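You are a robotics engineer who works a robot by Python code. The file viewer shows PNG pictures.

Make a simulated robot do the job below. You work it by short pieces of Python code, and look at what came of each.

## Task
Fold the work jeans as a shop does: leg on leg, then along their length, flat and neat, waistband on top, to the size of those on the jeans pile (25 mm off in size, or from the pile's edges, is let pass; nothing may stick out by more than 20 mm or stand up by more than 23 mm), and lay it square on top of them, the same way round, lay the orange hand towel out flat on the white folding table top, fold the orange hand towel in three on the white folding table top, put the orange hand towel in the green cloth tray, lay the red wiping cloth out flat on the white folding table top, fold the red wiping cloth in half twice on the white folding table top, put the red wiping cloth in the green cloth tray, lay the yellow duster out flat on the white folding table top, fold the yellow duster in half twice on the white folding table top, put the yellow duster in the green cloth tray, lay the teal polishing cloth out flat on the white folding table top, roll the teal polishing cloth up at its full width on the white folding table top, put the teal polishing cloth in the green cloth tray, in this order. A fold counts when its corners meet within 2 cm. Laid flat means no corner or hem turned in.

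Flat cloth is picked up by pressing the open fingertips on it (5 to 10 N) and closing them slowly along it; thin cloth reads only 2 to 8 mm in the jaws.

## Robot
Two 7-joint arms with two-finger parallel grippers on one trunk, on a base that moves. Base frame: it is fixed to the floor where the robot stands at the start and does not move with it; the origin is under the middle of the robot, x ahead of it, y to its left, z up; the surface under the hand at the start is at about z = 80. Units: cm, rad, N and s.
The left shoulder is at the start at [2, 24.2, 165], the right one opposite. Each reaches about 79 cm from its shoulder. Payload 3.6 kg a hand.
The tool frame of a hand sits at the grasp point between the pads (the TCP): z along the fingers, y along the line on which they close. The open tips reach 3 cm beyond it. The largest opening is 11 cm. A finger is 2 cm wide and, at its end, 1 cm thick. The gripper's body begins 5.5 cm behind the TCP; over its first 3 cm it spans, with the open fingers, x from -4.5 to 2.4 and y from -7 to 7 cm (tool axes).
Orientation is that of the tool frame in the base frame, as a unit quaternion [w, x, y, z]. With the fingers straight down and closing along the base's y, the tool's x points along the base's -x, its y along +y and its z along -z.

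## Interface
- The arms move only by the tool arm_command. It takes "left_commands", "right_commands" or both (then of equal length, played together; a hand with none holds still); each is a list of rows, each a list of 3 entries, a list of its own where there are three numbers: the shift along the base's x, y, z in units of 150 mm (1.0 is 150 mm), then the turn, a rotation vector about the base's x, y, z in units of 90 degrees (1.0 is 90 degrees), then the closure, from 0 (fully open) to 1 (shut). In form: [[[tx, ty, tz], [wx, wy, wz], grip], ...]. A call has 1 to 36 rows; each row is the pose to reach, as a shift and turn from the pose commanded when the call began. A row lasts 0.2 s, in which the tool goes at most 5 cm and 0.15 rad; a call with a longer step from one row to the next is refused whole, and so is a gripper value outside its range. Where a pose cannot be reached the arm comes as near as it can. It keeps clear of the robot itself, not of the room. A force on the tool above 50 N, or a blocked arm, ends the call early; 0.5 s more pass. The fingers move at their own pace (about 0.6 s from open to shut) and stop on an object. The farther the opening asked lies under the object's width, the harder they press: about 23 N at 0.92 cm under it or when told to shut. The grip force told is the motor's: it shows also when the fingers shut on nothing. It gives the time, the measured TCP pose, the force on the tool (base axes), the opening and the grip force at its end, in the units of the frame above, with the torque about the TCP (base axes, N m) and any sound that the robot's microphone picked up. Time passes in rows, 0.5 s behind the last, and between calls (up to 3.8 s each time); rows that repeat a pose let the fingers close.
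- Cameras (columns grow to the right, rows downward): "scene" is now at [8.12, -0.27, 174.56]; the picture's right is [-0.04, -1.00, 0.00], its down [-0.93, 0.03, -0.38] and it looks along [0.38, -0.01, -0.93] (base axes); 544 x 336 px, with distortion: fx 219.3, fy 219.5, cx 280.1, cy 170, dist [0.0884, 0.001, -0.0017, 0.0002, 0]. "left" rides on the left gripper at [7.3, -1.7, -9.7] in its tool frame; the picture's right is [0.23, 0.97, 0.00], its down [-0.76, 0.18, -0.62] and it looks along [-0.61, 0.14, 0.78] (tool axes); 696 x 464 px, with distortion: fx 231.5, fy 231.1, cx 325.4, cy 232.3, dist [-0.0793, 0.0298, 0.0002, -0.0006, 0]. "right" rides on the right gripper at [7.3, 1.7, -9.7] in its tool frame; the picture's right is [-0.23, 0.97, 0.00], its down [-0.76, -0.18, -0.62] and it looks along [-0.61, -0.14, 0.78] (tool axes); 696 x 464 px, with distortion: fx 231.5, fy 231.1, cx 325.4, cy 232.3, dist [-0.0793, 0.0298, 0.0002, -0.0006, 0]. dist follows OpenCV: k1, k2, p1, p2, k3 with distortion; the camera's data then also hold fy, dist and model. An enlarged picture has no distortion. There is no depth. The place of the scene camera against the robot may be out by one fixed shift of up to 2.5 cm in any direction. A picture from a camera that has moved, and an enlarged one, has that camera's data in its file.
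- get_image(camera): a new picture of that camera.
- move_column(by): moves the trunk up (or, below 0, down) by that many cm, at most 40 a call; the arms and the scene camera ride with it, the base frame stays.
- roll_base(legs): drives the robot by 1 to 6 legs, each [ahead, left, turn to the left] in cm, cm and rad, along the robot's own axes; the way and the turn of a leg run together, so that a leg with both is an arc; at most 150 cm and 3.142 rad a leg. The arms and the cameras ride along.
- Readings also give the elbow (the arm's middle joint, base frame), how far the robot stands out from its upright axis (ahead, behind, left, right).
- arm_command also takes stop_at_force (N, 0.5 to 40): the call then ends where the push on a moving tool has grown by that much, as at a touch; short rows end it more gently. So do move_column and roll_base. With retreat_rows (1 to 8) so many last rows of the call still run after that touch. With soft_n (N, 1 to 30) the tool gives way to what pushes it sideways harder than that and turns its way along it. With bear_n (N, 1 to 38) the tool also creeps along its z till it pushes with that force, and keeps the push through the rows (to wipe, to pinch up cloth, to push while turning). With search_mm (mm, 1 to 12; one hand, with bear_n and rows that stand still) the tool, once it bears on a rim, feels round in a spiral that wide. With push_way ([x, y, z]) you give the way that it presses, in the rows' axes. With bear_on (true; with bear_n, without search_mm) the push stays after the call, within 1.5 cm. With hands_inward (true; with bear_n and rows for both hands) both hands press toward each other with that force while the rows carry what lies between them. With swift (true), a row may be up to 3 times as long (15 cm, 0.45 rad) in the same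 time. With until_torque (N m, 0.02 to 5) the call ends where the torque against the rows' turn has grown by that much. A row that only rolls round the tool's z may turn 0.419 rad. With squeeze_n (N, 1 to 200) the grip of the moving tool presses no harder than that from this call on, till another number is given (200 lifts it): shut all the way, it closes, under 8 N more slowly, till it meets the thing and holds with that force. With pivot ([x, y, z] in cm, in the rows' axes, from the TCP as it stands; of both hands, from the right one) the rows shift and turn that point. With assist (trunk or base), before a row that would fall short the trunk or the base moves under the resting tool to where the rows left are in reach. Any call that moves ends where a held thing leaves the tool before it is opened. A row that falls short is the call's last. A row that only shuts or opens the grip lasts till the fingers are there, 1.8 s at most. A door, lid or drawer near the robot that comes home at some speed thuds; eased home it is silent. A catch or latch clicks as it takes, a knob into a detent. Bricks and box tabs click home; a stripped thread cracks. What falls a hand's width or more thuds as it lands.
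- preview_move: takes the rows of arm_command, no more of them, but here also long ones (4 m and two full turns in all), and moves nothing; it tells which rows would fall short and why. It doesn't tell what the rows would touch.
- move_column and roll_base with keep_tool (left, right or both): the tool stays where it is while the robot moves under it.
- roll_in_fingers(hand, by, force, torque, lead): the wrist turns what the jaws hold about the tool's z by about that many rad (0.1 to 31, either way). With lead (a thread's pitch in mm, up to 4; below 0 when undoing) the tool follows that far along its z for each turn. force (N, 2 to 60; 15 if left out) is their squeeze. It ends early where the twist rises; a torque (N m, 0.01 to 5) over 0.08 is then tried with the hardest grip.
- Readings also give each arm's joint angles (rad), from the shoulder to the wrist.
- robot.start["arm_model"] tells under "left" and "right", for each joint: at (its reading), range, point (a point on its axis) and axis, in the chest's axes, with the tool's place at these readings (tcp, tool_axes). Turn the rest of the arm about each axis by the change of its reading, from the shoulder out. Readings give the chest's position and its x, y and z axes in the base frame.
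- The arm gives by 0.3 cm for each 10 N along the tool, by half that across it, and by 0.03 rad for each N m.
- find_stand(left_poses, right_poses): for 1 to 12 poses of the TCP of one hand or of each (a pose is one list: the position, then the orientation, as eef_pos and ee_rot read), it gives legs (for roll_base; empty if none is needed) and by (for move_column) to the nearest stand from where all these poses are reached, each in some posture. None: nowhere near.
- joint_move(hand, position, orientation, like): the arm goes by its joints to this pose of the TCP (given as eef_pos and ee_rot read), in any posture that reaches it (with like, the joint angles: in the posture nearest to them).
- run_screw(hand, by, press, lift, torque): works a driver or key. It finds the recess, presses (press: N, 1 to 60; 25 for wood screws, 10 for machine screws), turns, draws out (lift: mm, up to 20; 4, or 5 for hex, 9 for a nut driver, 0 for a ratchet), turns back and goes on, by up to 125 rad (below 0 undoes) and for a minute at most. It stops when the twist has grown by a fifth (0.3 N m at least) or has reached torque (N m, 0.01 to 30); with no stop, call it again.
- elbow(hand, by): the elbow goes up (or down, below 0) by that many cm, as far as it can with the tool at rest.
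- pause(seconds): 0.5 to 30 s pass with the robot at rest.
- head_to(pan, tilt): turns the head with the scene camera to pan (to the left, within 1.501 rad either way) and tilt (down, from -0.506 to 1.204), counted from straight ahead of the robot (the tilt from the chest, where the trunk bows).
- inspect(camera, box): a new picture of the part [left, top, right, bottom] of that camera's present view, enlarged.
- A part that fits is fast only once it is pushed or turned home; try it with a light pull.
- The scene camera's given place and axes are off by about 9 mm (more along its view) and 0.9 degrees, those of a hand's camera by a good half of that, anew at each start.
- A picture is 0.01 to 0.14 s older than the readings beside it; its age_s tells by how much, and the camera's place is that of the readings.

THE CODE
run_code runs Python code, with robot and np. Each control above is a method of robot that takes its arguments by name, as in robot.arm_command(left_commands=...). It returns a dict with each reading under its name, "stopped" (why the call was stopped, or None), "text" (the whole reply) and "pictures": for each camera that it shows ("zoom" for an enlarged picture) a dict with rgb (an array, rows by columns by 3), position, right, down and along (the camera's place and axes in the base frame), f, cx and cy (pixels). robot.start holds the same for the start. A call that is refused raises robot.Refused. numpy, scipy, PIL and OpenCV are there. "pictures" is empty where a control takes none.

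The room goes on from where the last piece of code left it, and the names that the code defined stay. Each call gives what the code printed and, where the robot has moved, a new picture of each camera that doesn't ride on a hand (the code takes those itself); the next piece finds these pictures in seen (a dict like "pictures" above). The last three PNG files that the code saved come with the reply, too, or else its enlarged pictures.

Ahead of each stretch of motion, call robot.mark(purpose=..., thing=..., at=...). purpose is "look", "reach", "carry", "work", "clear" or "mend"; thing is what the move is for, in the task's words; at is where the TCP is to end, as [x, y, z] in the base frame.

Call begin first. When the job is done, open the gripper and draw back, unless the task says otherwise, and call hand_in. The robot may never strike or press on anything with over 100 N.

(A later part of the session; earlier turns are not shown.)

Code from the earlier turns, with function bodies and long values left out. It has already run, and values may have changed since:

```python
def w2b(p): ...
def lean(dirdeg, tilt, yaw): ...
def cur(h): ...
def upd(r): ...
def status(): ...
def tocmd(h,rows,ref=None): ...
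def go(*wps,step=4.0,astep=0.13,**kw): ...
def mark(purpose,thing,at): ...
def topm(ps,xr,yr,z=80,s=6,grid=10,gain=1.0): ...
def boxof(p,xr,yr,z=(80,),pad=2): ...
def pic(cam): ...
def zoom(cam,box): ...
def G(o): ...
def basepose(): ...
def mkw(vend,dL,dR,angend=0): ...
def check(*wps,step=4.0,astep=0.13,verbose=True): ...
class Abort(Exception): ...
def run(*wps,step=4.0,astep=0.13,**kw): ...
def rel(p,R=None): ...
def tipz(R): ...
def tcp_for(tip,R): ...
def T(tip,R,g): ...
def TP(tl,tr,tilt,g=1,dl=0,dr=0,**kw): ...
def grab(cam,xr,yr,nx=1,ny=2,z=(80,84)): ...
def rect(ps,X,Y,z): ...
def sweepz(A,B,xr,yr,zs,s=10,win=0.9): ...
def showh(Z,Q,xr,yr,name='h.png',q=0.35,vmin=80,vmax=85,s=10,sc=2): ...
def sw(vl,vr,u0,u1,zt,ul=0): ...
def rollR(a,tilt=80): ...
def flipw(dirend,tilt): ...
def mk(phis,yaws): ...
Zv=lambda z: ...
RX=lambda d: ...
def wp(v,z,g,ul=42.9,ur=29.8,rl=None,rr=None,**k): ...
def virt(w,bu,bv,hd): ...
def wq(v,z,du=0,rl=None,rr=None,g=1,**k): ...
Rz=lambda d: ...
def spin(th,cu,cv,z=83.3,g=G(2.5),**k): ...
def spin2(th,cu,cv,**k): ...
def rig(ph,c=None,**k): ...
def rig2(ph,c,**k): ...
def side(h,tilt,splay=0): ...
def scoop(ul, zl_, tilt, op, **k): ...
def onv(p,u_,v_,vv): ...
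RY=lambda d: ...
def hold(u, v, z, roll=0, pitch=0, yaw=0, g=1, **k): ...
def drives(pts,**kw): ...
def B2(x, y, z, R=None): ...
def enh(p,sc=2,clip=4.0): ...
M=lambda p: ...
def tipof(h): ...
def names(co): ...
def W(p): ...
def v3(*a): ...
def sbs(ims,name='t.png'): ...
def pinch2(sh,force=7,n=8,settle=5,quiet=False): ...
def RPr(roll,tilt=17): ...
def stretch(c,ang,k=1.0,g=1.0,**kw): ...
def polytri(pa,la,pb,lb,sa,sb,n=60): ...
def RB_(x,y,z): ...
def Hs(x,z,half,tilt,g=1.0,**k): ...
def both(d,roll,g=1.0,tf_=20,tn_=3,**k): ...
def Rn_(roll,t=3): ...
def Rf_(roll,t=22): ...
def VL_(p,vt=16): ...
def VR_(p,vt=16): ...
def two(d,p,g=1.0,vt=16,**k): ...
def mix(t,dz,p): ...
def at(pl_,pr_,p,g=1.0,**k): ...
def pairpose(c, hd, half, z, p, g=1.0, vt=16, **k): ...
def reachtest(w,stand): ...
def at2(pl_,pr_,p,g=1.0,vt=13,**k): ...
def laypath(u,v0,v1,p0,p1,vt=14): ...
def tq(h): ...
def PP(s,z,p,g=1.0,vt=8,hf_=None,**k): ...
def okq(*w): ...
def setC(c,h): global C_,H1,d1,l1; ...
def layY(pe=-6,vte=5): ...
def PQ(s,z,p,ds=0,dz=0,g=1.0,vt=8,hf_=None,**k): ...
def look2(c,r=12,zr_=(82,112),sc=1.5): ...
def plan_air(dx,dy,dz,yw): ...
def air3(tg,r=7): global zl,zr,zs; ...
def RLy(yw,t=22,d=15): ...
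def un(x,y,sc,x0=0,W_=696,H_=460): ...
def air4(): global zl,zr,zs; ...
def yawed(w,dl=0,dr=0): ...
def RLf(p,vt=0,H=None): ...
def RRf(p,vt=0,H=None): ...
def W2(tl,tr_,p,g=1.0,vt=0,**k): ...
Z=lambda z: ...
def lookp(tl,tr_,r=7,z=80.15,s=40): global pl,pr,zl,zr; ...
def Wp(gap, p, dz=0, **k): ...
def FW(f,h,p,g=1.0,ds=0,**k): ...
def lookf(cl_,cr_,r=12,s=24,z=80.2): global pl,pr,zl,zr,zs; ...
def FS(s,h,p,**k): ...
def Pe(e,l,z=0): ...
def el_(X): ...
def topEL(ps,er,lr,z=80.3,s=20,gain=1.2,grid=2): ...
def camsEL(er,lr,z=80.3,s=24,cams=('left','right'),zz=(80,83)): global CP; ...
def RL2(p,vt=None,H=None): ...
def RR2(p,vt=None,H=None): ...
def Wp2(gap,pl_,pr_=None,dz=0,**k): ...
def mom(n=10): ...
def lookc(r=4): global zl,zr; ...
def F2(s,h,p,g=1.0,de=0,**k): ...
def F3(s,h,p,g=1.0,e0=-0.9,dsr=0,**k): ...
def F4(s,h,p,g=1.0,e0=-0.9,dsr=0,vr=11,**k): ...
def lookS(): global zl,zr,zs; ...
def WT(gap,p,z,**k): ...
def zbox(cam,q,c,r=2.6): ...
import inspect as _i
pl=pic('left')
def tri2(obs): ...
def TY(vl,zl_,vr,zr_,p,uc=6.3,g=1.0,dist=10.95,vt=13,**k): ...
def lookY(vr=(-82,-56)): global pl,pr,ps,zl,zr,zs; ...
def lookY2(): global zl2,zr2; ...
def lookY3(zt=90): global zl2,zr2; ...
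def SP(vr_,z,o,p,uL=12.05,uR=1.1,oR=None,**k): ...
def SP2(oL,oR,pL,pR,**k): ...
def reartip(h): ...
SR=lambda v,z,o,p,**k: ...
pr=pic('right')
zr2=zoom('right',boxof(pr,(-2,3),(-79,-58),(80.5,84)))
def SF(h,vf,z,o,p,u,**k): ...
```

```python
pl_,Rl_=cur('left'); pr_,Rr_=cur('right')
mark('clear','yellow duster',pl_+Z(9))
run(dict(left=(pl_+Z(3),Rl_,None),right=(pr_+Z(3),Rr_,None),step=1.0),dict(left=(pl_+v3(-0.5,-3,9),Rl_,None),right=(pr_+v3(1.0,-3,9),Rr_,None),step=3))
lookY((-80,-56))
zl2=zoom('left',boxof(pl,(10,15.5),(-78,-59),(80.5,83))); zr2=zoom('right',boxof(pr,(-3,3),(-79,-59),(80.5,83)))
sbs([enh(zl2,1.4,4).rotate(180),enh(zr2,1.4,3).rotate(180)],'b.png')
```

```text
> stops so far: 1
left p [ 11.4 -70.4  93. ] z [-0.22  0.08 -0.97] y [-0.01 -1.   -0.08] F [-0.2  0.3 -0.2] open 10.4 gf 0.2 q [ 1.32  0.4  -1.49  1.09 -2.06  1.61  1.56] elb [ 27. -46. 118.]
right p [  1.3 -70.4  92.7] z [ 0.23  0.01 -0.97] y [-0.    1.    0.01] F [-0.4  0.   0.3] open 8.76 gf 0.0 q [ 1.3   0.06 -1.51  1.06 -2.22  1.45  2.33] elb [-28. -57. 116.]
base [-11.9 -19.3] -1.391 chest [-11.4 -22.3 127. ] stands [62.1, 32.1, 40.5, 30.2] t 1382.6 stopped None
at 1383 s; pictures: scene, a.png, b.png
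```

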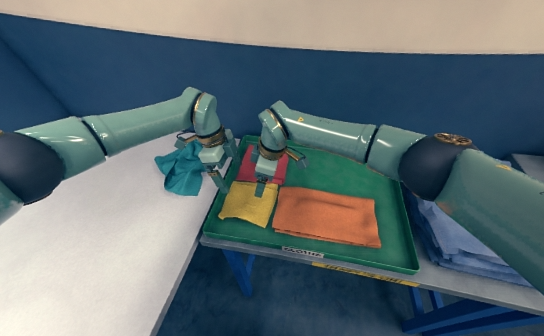

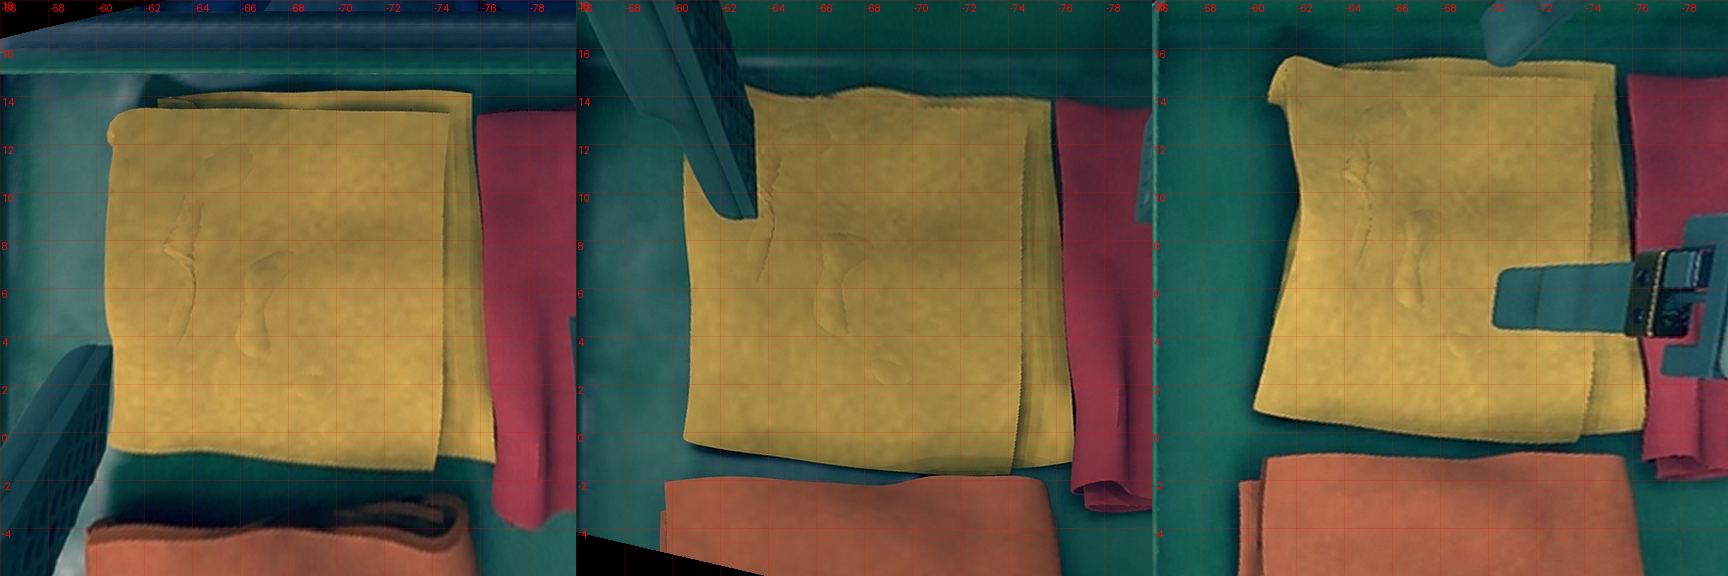

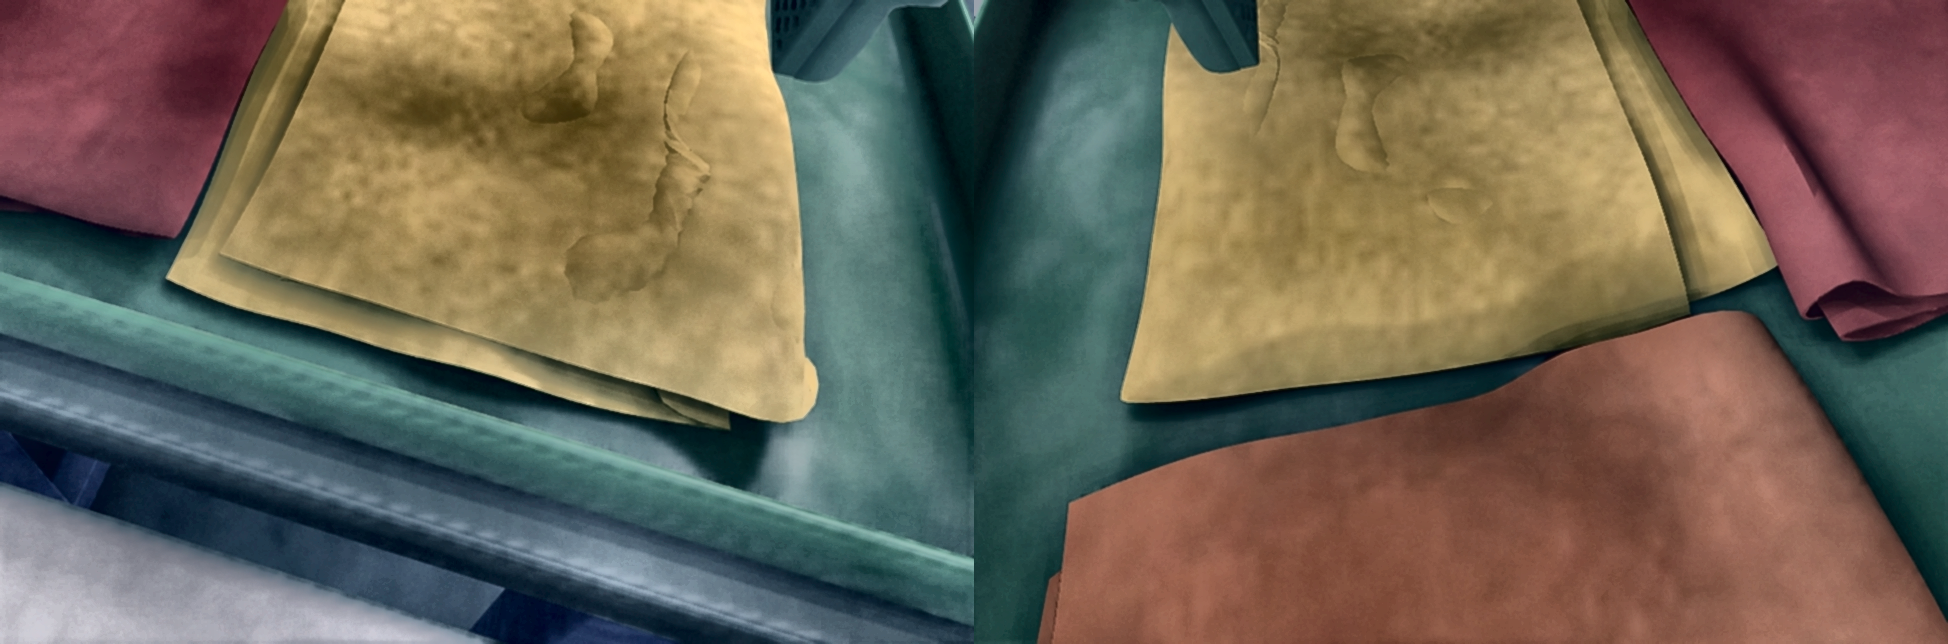

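```python
w1=SF('right',-75.9,84.0,2.2,6,0.7,step=3); w2=SF('right',-75.9,81.3,2.2,6,0.7,step=1.0)
w3=SF('right',-75.9,80.8,0.9,7,0.7)
print(check(w1,w2,w3))
wl=dict(left=T(v3(20,-66,97),cur('left')[1],G(4)))
print(check(dict(w1,**wl),w2))
```

```text
PREVIEW(7 rows): right hand would fall short: row 3, 4, 5, 6, 7 (row 3: the arm is stretched; short by 0.5 cm and 0.0 rad; the last pose is in reach with the trunk moved by -15.0 cm; with assist the robot looks for a place from which the rows are in reach)
False
PREVIEW(8 rows): right hand would fall short: row 5, 6, 7, 8 (row 5: the arm is stretched; short by 0.4 cm and 0.0 rad; the last pose is in reach with the trunk moved by -10.0 cm; with assist the robot looks for a place from which the rows are in reach)
False
at 1383 s; pictures: scene
```

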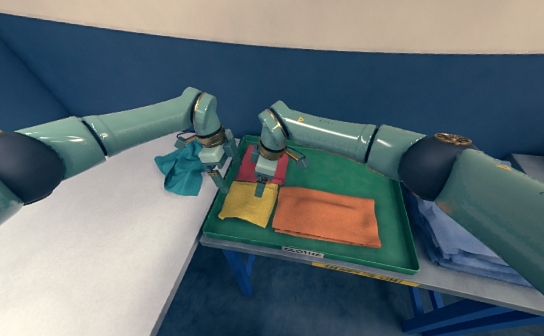

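```python
def SF(h,vf,z,o,p,u,vt=13,**k):
    Rh=Rz(-90); R=Rh*RY(p)*(lean(-90,vt,270) if h=='left' else lean(90,vt,90)); y=R.apply([0,1,0]); y=y if y[1]<0 else -y
    return dict(**{h:T(v3(u,vf,z)-(o/2+0.5)*y,R,G(o))},**k)
for vt in(20,25,28):
    w1=SF('right',-75.9,84.0,2.2,6,0.9,vt,step=3); w2=SF('right',-75.9,81.3,2.2,6,0.9,vt,step=1.0); w3=SF('right',-75.9,80.8,0.9,7,0.9,vt)
    print(vt,check(w1,w2,w3))
```

```text
PREVIEW(7 rows): right hand would fall short: row 6, 7 (row 6: the arm is stretched; short by 1.0 cm and 0.0 rad; the last pose is in reach with the trunk moved by -10.0 cm; with assist the robot looks for a place from which the rows are in reach)
20 False
PREVIEW(7 rows): right hand would fall short: row 7 (row 7: the arm is stretched; short by 0.9 cm and 0.017 rad; the last pose is in reach with the trunk moved by -10.0 cm; with assist the robot looks for a place from which the rows are in reach)
25 False
PREVIEW(7 rows): right hand would fall short: row 7 (row 7: the arm is stretched; short by 0.7 cm and 0.017 rad; the last pose is in reach with the trunk moved by -10.0 cm; with assist the robot looks for a place from which the rows are in reach)
28 False
at 1383 s; pictures: scene
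```

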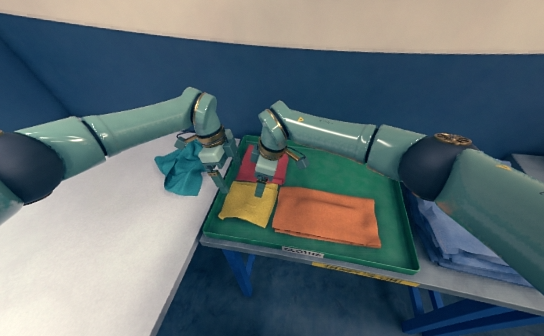

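```python
ps=pic('scene'); zs=zoom('scene',boxof(ps,(18,50),(-99,-63),(80,86))); enh(zs,2.4,3).save('b.png')
topm([ps,zs],(16,52),(-100,-62),80.5,22,2,1.8).save('a.png')
```

```text
at 1383 s; pictures: b.png, a.png
```

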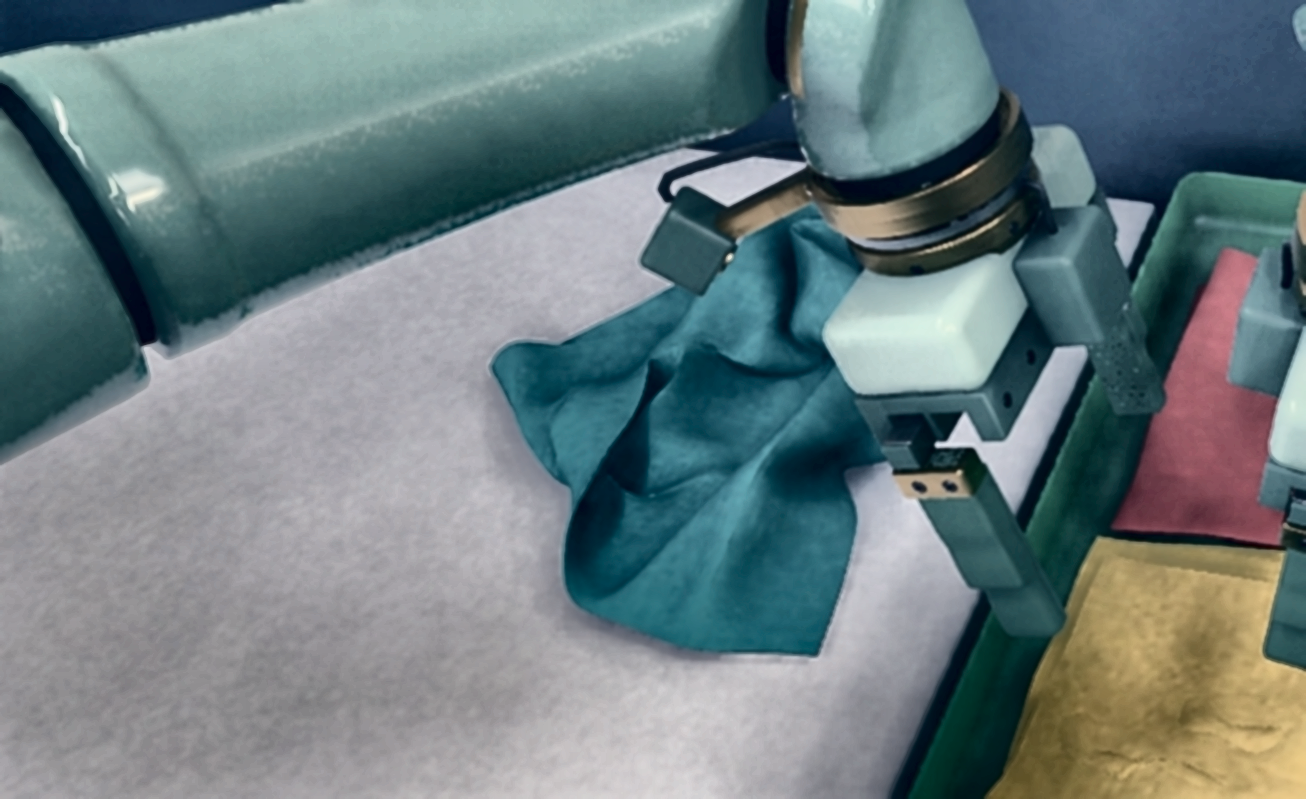

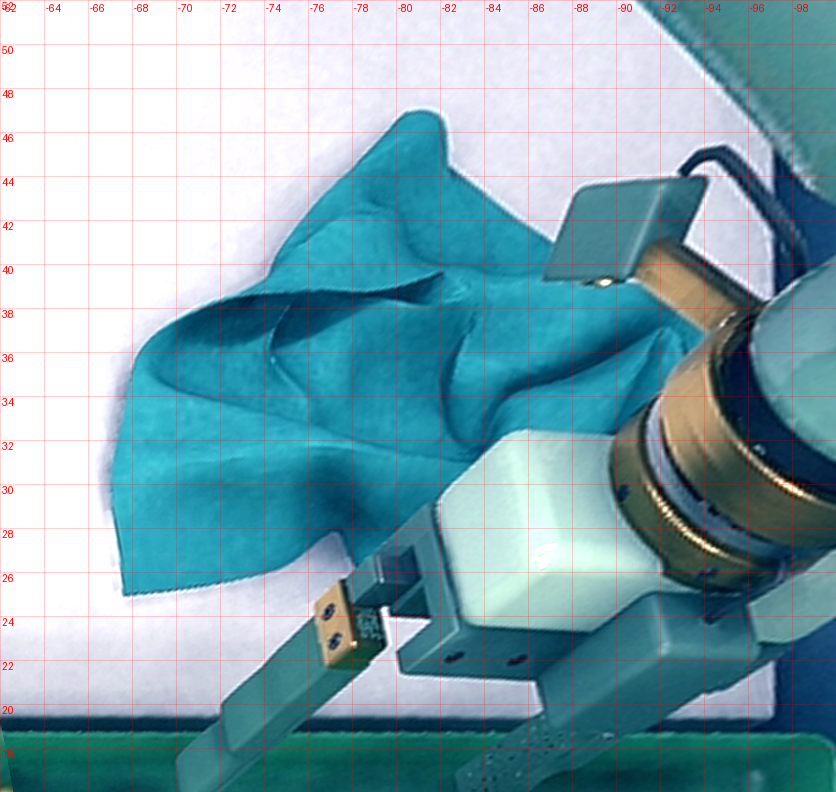

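```python
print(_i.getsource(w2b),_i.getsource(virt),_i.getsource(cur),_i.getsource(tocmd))
for h in('left','right'): print([np.round(j['range'],2).tolist() for j in robot.start['arm_model'][h]['joints']] if 'joints' in robot.start['arm_model'][h] else robot.start['arm_model'][h])
pr=pic('right'); zr=zoom('right',boxof(pr,(18,50),(-99,-63),(80,86))); enh(zr,1.6,3).rotate(180).save('b.png')
```

```text
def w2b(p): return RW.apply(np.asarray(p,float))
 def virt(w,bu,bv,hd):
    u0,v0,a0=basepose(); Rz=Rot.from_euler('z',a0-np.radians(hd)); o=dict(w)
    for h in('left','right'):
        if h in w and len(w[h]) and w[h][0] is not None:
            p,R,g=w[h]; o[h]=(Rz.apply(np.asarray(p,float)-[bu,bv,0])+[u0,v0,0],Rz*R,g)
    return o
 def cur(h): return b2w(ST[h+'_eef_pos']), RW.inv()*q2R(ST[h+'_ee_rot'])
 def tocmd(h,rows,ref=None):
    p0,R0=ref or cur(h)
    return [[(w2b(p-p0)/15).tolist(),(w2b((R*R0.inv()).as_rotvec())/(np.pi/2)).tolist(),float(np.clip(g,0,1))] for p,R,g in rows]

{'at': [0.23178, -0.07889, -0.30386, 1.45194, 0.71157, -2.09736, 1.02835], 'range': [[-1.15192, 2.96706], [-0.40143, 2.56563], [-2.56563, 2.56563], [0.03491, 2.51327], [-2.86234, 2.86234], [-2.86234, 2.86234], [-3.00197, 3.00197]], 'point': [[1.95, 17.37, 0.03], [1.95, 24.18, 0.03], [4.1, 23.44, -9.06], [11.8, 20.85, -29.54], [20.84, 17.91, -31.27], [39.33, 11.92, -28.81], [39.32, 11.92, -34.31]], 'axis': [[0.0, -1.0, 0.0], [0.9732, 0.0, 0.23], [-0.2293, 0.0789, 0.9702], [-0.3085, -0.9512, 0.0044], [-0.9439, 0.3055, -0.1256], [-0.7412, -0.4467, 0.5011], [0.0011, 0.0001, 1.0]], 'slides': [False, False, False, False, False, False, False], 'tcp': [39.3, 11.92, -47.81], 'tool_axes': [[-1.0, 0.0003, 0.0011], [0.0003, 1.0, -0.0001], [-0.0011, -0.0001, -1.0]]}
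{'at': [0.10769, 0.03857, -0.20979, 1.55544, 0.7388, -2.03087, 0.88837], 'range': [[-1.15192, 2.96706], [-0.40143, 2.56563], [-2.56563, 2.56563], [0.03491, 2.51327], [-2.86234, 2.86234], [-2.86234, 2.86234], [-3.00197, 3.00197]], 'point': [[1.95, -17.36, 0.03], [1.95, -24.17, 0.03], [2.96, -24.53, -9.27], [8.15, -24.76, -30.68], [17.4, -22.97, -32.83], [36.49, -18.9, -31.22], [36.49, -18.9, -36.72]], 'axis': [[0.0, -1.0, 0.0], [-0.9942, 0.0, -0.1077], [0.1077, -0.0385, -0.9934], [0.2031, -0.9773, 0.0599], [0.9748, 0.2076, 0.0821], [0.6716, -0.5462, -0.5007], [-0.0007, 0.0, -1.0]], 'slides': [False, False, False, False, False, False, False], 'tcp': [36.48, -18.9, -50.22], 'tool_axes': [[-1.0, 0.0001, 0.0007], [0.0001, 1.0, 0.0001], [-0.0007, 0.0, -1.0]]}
at 1383 s; pictures: b.png
```

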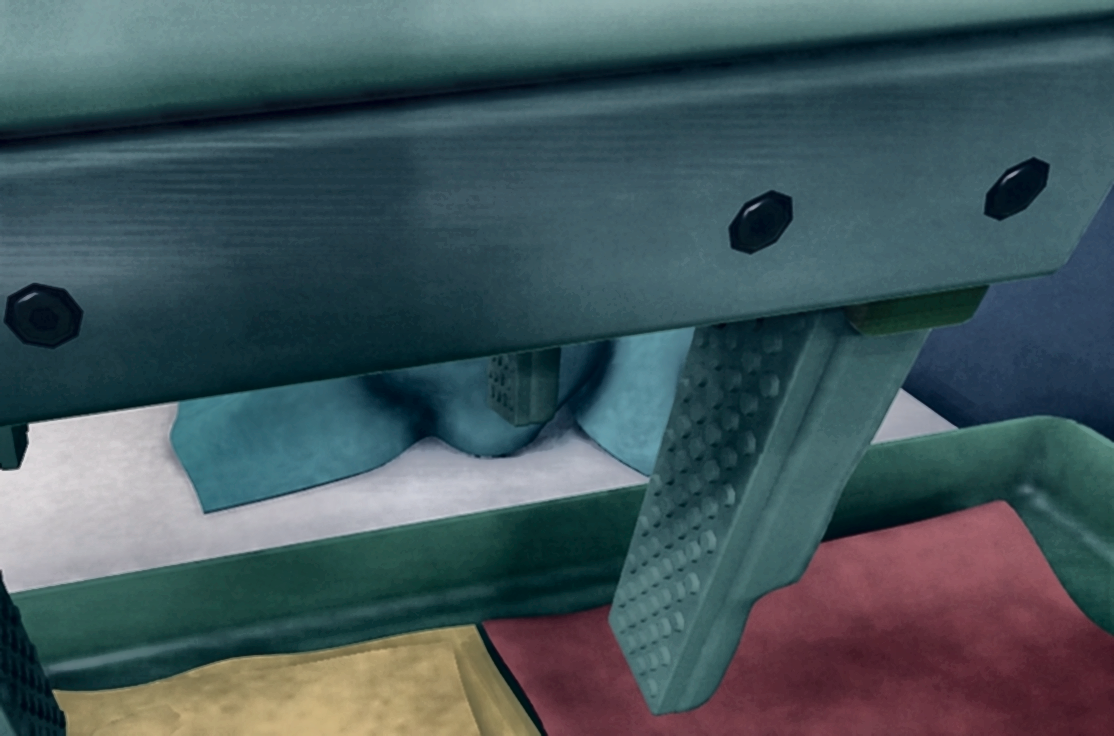

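```python
A_=v3(25.5,-69.8,80.3); B_=v3(23.5,-84.5,80.3)
import re
def short(t): 
    if t.startswith('every'): return 'OK'
    return re.sub(r'with assist.*','',t)[-210:]
for st in[(-11.9,-19.3,-80),(-9,-19.5,-68),(-7,-19,-58),(-5.5,-18,-45)]:
    print(st)
    for yaw in(225,270): print('  L A',yaw,short(reachtest(dict(left=T(A_,lean(0,0,yaw),0.6)),st)))
    for yaw in(60,100,135): print('  R B',yaw,short(reachtest(dict(right=T(B_,lean(-60,10,yaw),0.6)),st)))
    print('  R yellow',short(reachtest(SF('right',-75.9,80.8,0.9,7,0.9,13),st)))
```

```text
(-11.9, -19.3, -80)
  L A 225 OK
  L A 270 OK
  R B 60 int 2 at its end (1 is at the shoulder); short by 22.1 cm and 0.873 rad; no clear posture reaches the last pose from here; it does with the base 14.1 cm ahead and 14.1 to the left and the trunk moved by -30.0; 
  R B 100 int 2 at its end (1 is at the shoulder); short by 22.2 cm and 1.414 rad; no clear posture reaches the last pose from here; it does with the base 14.1 cm ahead and 14.1 to the left and the trunk moved by -30.0; 
  R B 135 hort: row 1 (row 1: the arm is stretched; short by 22.6 cm and 1.92 rad; no clear posture reaches the last pose from here; it does with the base 14.1 cm ahead and 14.1 to the left and the trunk moved by -15.0; 
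  R yellow right hand would fall short: row 1 (row 1: the arm is stretched; short by 3.2 cm and 0.035 rad; the last pose is in reach with the trunk moved by -15.0 cm; 
(-9, -19.5, -68)
  L A 225 left hand would fall short: row 1 (row 1: the arm is stretched; short by 0.9 cm and 0.052 rad; the last pose is in reach with the trunk moved by -10.0 cm; 
  L A 270 left hand would fall short: row 1 (row 1: the arm is stretched; short by 0.6 cm and 0.07 rad; the last pose is in reach with the trunk moved by -10.0 cm; 
  R B 60 right hand would fall short: row 1 (row 1: the arm is stretched; short by 15.9 cm and 0.663 rad; the last pose is in reach with the trunk moved by -30.0 cm; 
  R B 100 right hand would fall short: row 1 (row 1: the arm is stretched; short by 16.1 cm and 1.169 rad; the last pose is in reach with the trunk moved by -30.0 cm; 
  R B 135 right hand would fall short: row 1 (row 1: the arm is stretched; short by 16.5 cm and 1.658 rad; the last pose is in reach with the trunk moved by -30.0 cm; 
  R yellow OK
(-7, -19, -58)
  L A 225 left hand would fall short: row 1 (row 1: the arm is stretched; short by 6.3 cm and 0.175 rad; the last pose is in reach with the trunk moved by -25.0 cm; 
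  L A 270 left hand would fall short: row 1 (row 1: the arm would meet the other arm; short by 6.2 cm and 0.419 rad; the last pose is in reach with the trunk moved by -25.0 cm; 
  R B 60 right hand would fall short: row 1 (row 1: the arm is stretched; short by 15.0 cm and 0.454 rad; the last pose is in reach with the trunk moved by -25.0 cm; 
  R B 100 right hand would fall short: row 1 (row 1: the arm is stretched; short by 15.6 cm and 0.89 rad; the last pose is in reach with the trunk moved by -25.0 cm; 
  R B 135 right hand would fall short: row 1 (row 1: the arm is stretched; short by 16.4 cm and 1.344 rad; the last pose is in reach with the trunk moved by -25.0 cm; 
  R yellow OK
(-5.5, -18, -45)
  L A 225 left hand would fall short: row 1 (row 1: the arm would meet the other arm; short by 20.9 cm and 0.209 rad; the last pose is in reach with the trunk moved by -30.0 cm; 
  L A 270 left hand would fall short: row 1 (row 1: the arm would meet the other arm; short by 20.9 cm and 0.663 rad; the last pose is in reach with the trunk moved by -30.0 cm; 
  R B 60 right hand would fall short: row 1 (row 1: the arm is stretched; short by 9.8 cm and 0.157 rad; the last pose is in reach with the trunk moved by -15.0 cm; 
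  R B 100 right hand would fall short: row 1 (row 1: the arm is stretched; short by 10.8 cm and 0.367 rad; the last pose is in reach with the trunk moved by -15.0 cm; 
  R B 135 right hand would fall short: row 1 (row 1: the arm is stretched; short by 10.7 cm and 0.559 rad; the last pose is in reach with the trunk moved by -15.0 cm; 
  R yellow OK
at 1383 s; pictures: scene
```

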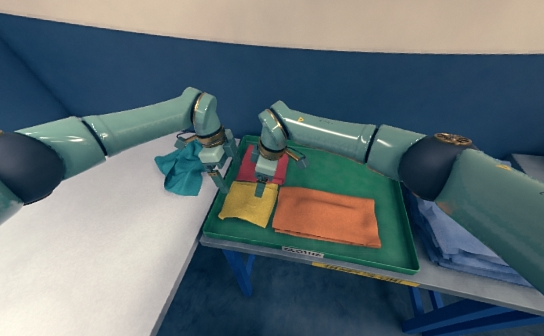

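```python
mark('reach','yellow duster',v3(0.2,-74.3,84))
r=upd(robot.move_column(by=-12,keep_tool='both')); status(); print(r['text'][-700:])
w1=SF('right',-75.9,84.0,2.2,6,0.7,step=3); w2=SF('right',-75.9,81.4,2.2,6,0.7,step=1.0); w3=SF('right',-75.9,80.8,0.9,7,0.7)
print(check(w1,w2,w3))
```

```text
left p [ 11.4 -70.4  93. ] z [-0.22  0.08 -0.97] y [-0.01 -1.   -0.08] F [-0.1  0.3  0.1] open 10.4 gf 0.1 q [ 1.6   0.55 -1.44  1.45 -2.06  1.84  1.7 ] elb [ 32. -48. 111.]
right p [  1.3 -70.3  92.7] z [ 0.23  0.   -0.97] y [0. 1. 0.] F [ 0.  -0.4 -1.1] open 8.76 gf 0.1 q [ 1.58  0.17 -1.45  1.4  -2.22  1.69  2.46] elb [-31. -63. 110.]
base [-11.9 -19.3] -1.391 chest [-10.7 -25.7 115.4] stands [62.1, 32.1, 45.1, 32.9] t 1385.1 stopped None
: [1.597, 0.552, -1.438, 1.449, -2.065, 1.838, 1.695]
left_elbow: [47.23, -33.06, 110.97]
right_eef_pos: [26.33, -65.24, 92.71]
right_ee_rot: [0.112, -0.179, 0.977, 0.022]
right_contact_force: [0.2, -0.4, -1.1]
right_moment: [-0.02, 0.01, -0.01]
right_opening: 8.76
right_grip_force: 0.1
right_joint angles: [1.581, 0.168, -1.45, 1.405, -2.222, 1.688, 2.463]
right_elbow: [-6.5, -69.6, 109.77]
trunk travel left (down, up): [-26.4, 49.9]
robot x, y, heading: [-4.27, -22.28, -1.026]
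stands out: [62.1, 32.1, 45.1, 32.9]
chest position: [-0.84, -27.84, 115.38]
chest axes: [[0.5126, -0.8395, -0.1804], [0.8535, 0.5211, -0.0001], [0.0941, -0.154, 0.9836]]
head pan, tilt: [-0.002, 0.85]
stops so far: 1
True
at 1385 s; pictures: scene
```

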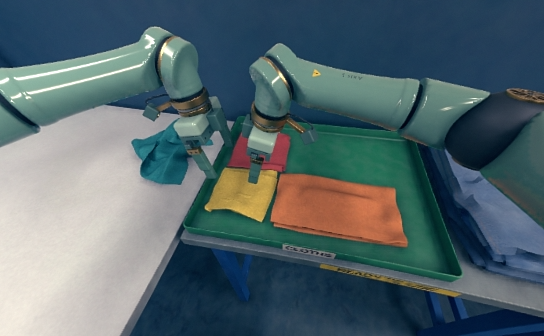

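```python
wl1=dict(left=T(v3(21,-68,93),lean(0,0,225),G(6))); wl2=dict(left=T(v3(25.5,-69.0,93),lean(0,0,268),G(4.8)))
a=dict(w1,**wl1); b=dict(w2,**wl2); b['step']=2
print(check(a,b))
run(a,b)
pr=pic('right'); zr2=zoom('right',boxof(pr,(-2,3),(-79,-70),(80.5,84))); enh(zr2,1.5,3).rotate(180).save('b.png')
pl=pic('left'); zl=zoom('left',boxof(pl,(18,48),(-99,-64),(80,85))); enh(zl,2,3).rotate(180).save('c.png')
ps=pic('scene'); zs=zoom('scene',boxof(ps,(18,50),(-99,-63),(80,86)))
sbs([topm([pl,zl],(16,52),(-100,-62),80.5,22,2,1.8),topm([ps,zs],(16,52),(-100,-62),80.5,22,2,1.8)],'a.png')
```

```text
True
  > stops so far: 1
left p [ 25.6 -69.   96. ] z [ 0.   -0.01 -1.  ] y [ 1.   -0.03  0.  ] F [-0.6  0.   0. ] open 4.83 gf 0.0 q [ 1.61  0.8  -1.35  1.53 -2.38  2.07  2.95] elb [ 37. -43. 112.]
right p [  0.1 -74.5  84.3] z [ 0.23  0.1  -0.97] y [-0.    0.99  0.1 ] F [-0.4  0.  -0.4] open 2.18 gf 0.1 q [ 1.46  0.1  -1.46  1.04 -2.14  1.58  2.2 ] elb [-29. -62. 106.]
base [-11.9 -19.3] -1.391 chest [-10.7 -25.7 115.4] stands [63.1, 32.1, 51.7, 31.2] t 1388.2 stopped None
at 1388 s; pictures: scene, b.png, c.png, a.png
```

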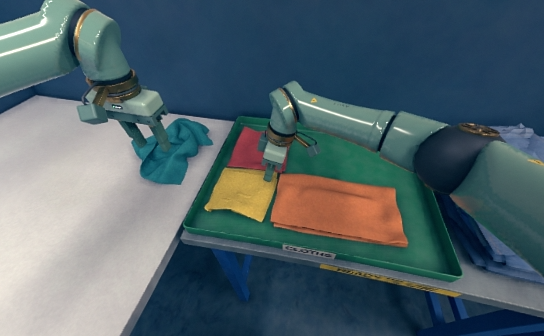

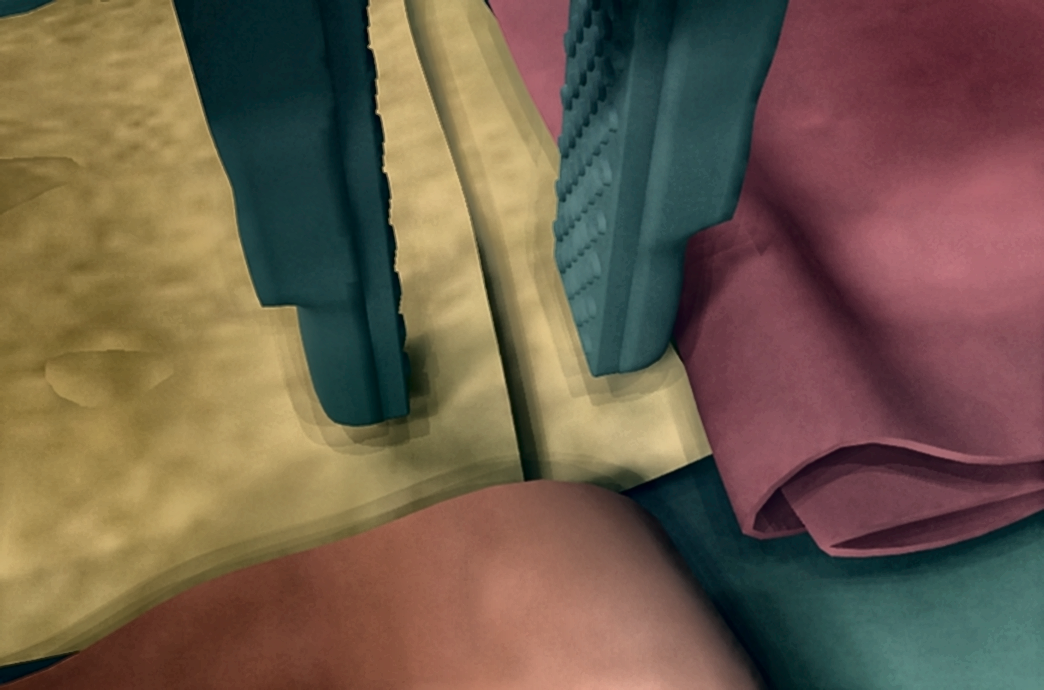

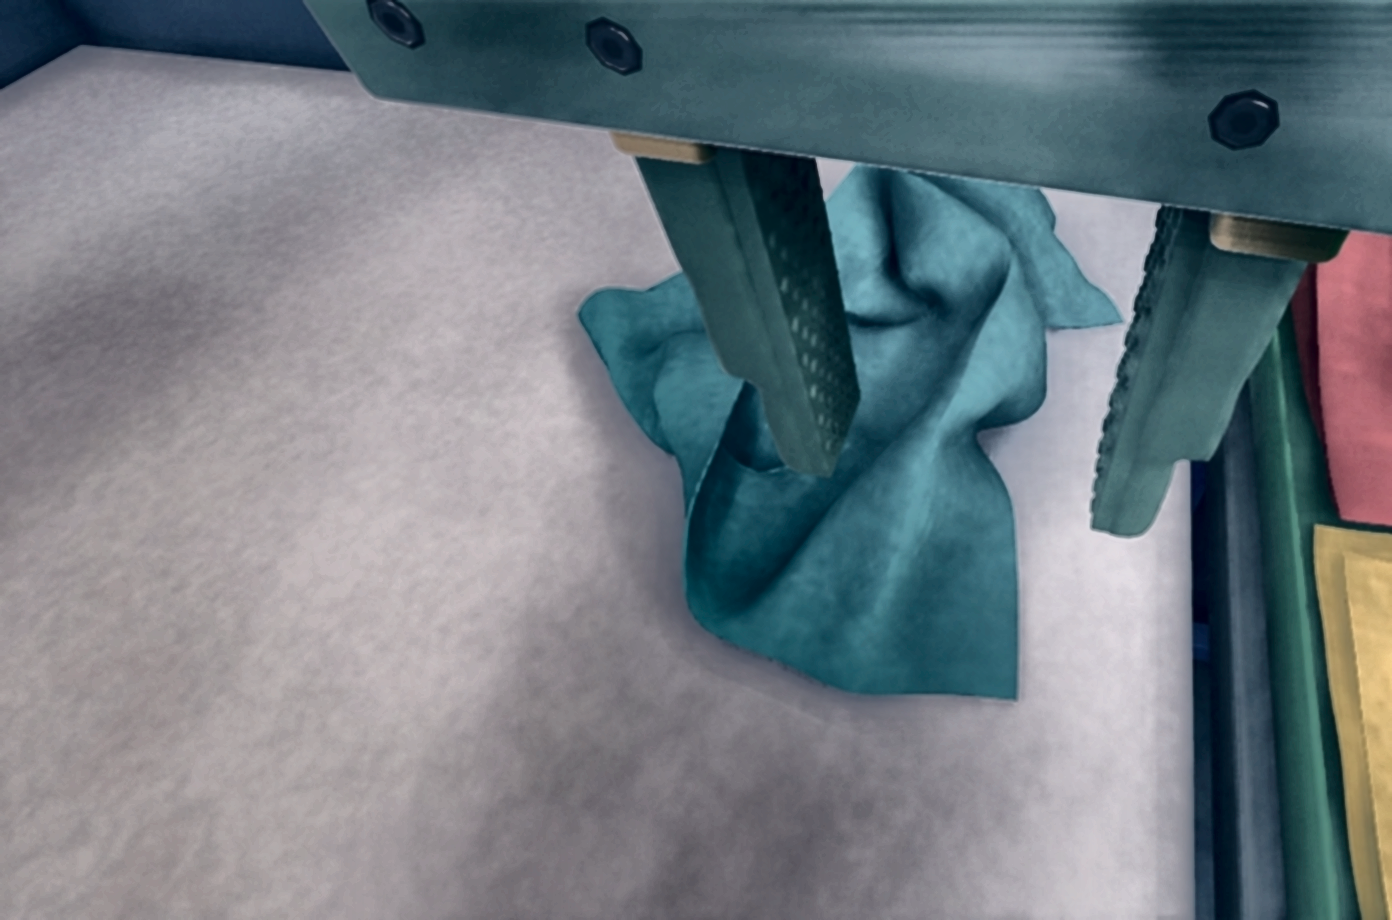

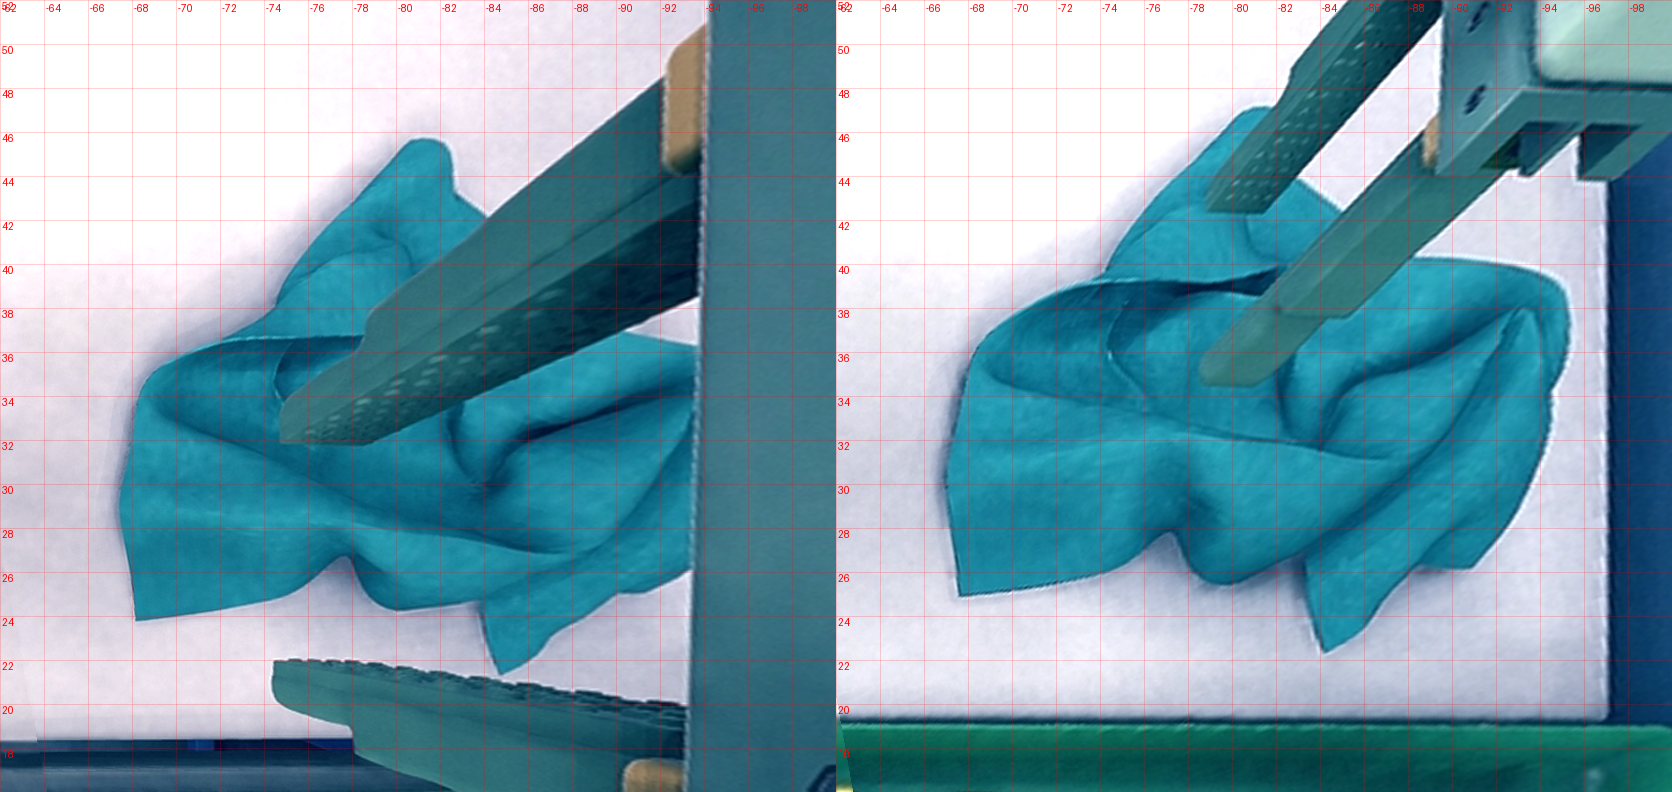

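```python
mark('work','yellow duster',v3(0.1,-75,83.7))
r=go(SF('right',-75.9,81.0,2.2,6,0.7,n=2),dict(right=(),n=3),bear_n=3.5,bear_on=True,push_way=[0,0,-1])
print(tq('right'),reartip('right'),tipof('right'))
pr=pic('right'); zr2=zoom('right',boxof(pr,(-2,3),(-79,-66),(80.5,84))); enh(zr2,1.5,3).rotate(180).save('b.png')
```

```text
> stops so far: 1
left p [ 25.6 -68.9  96. ] z [-0.   -0.01 -1.  ] y [ 1.   -0.03 -0.  ] F [-0.7  0.6  0.8] open 4.83 gf 0.0 q [ 1.6   0.8  -1.35  1.53 -2.38  2.07  2.95] elb [ 38. -43. 112.]
right p [  0.1 -74.7  83.8] z [ 0.23  0.1  -0.97] y [-0.    0.99  0.1 ] F [ 0.5 -0.5  4.3] open 2.19 gf 0.1 q [ 1.45  0.09 -1.47  1.03 -2.14  1.57  2.2 ] elb [-29. -62. 106.]
base [-11.9 -19.3] -1.391 chest [-10.7 -25.7 115.4] stands [63.2, 32.1, 51.7, 31.1] t 1389.4 stopped None
[-0.04670619  0.01784746  0.01      ] [  0.77883294 -72.81488326  81.10798698] [  0.78093004 -74.40643794  80.94382457]
at 1389 s; pictures: scene, b.png
```

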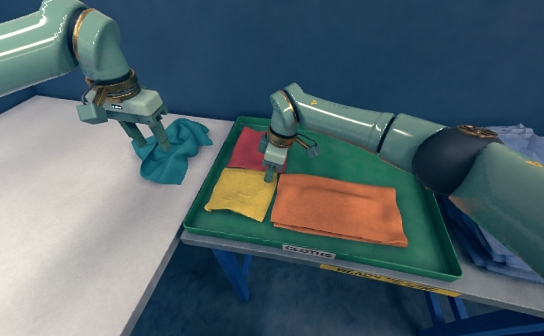

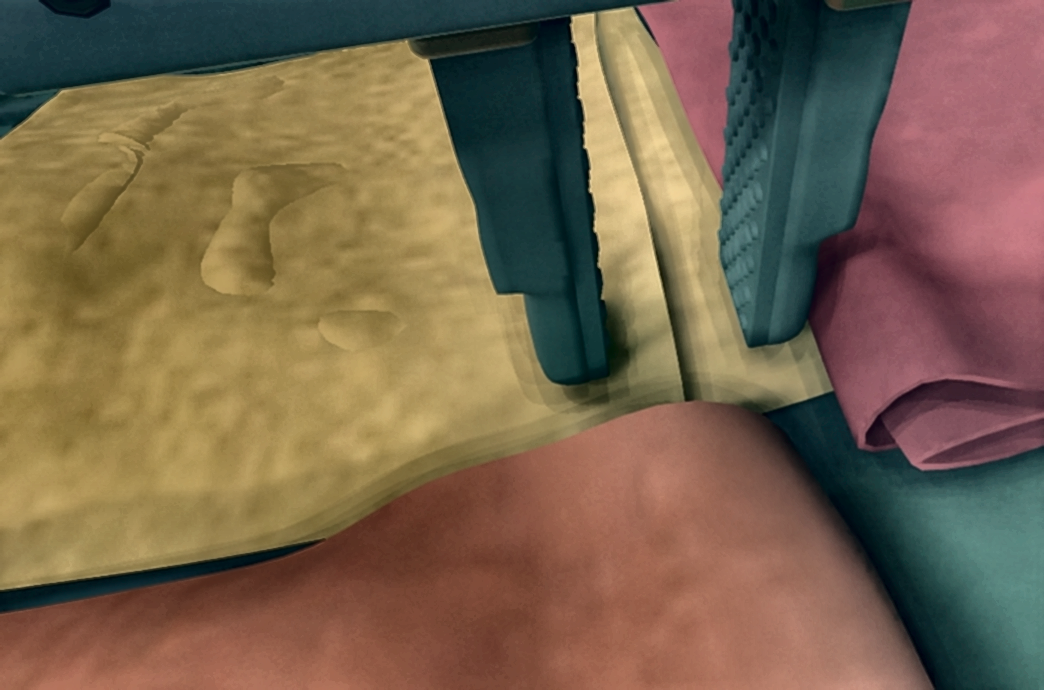

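```python
r=go(SF('right',-76.0,80.78,0.9,8.5,0.75,n=4),dict(right=(),n=1),bear_n=3.5,bear_on=True,push_way=[0,0,-1])
print(tq('right'))
pr=pic('right'); zr2=zoom('right',boxof(pr,(-2,3),(-79,-60),(80.5,84))); enh(zr2,1.8,3).rotate(180).save('b.png')
```

```text
> stops so far: 1
left p [ 25.6 -68.9  96. ] z [-0.   -0.01 -1.  ] y [ 1.   -0.03 -0.  ] F [0.1 1.1 0.2] open 4.83 gf 0.0 q [ 1.6   0.8  -1.35  1.53 -2.38  2.07  2.95] elb [ 38. -43. 112.]
right p [  0.1 -75.4  83.8] z [ 0.22  0.15 -0.96] y [0.   0.99 0.15] F [-1.2  1.2  3.9] open 0.77 gf 0.0 q [ 1.46  0.05 -1.46  0.9  -2.09  1.61  2.1 ] elb [-27. -61. 106.]
base [-11.9 -19.3] -1.391 chest [-10.7 -25.7 115.4] stands [64.5, 32.1, 51.7, 30.1] t 1390.9 stopped None
[-0.03106098  0.08680562  0.03      ]
at 1391 s; pictures: scene, b.png
```

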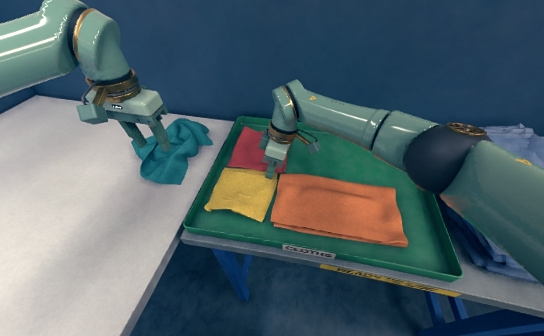

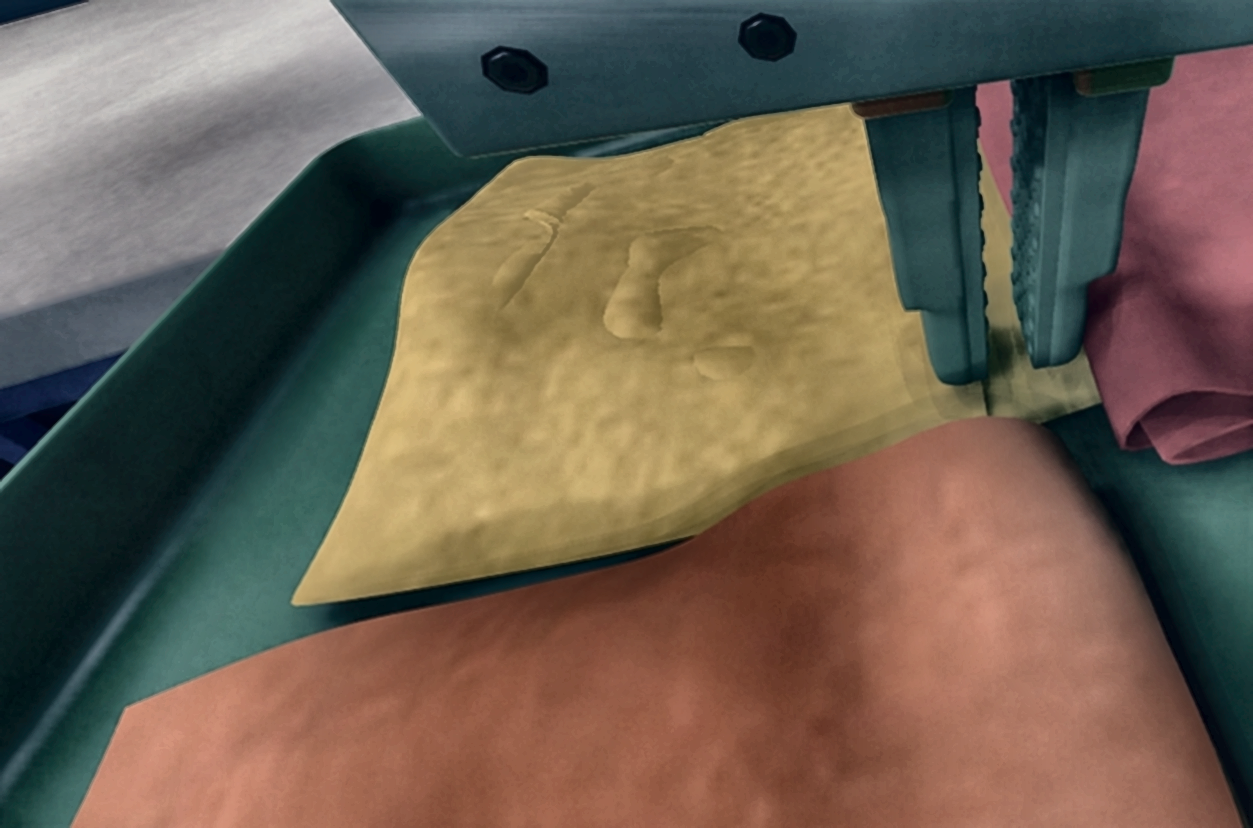

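```python
r=go(SF('right',-76.0,80.78,2.3,8,0.75,n=3),SF('right',-76.0,80.78,2.3,3.2,0.75,n=2),dict(right=(),n=1),SF('right',-76.0,80.78,1.1,4.8,0.75,n=4),dict(right=(),n=1),bear_n=3.5,bear_on=True,push_way=[0,0,-1])
print(tq('right'))
pr=pic('right'); zr2=zoom('right',boxof(pr,(-2,3),(-79,-60),(80.5,84))); enh(zr2,1.8,3).rotate(180).save('b.png')
```

```text
> stops so far: 1
left p [ 25.6 -68.9  96. ] z [-0.   -0.01 -1.  ] y [ 1.   -0.03 -0.  ] F [ 0.4 -0.5  0.8] open 4.83 gf 0.0 q [ 1.6   0.8  -1.35  1.53 -2.38  2.07  2.95] elb [ 38. -43. 112.]
right p [ -0.  -75.2  83.8] z [ 0.22  0.08 -0.97] y [-0.    1.    0.08] F [-0.3  1.   4.6] open 1.09 gf 0.1 q [ 1.45  0.09 -1.47  1.01 -2.14  1.56  2.19] elb [-28. -61. 106.]
base [-11.9 -19.3] -1.391 chest [-10.8 -25.7 115.3] stands [63.5, 32.1, 51.7, 30.9] t 1393.3 stopped None
[-0.02445422  0.02004972  0.01      ]
at 1393 s; pictures: scene, b.png
```

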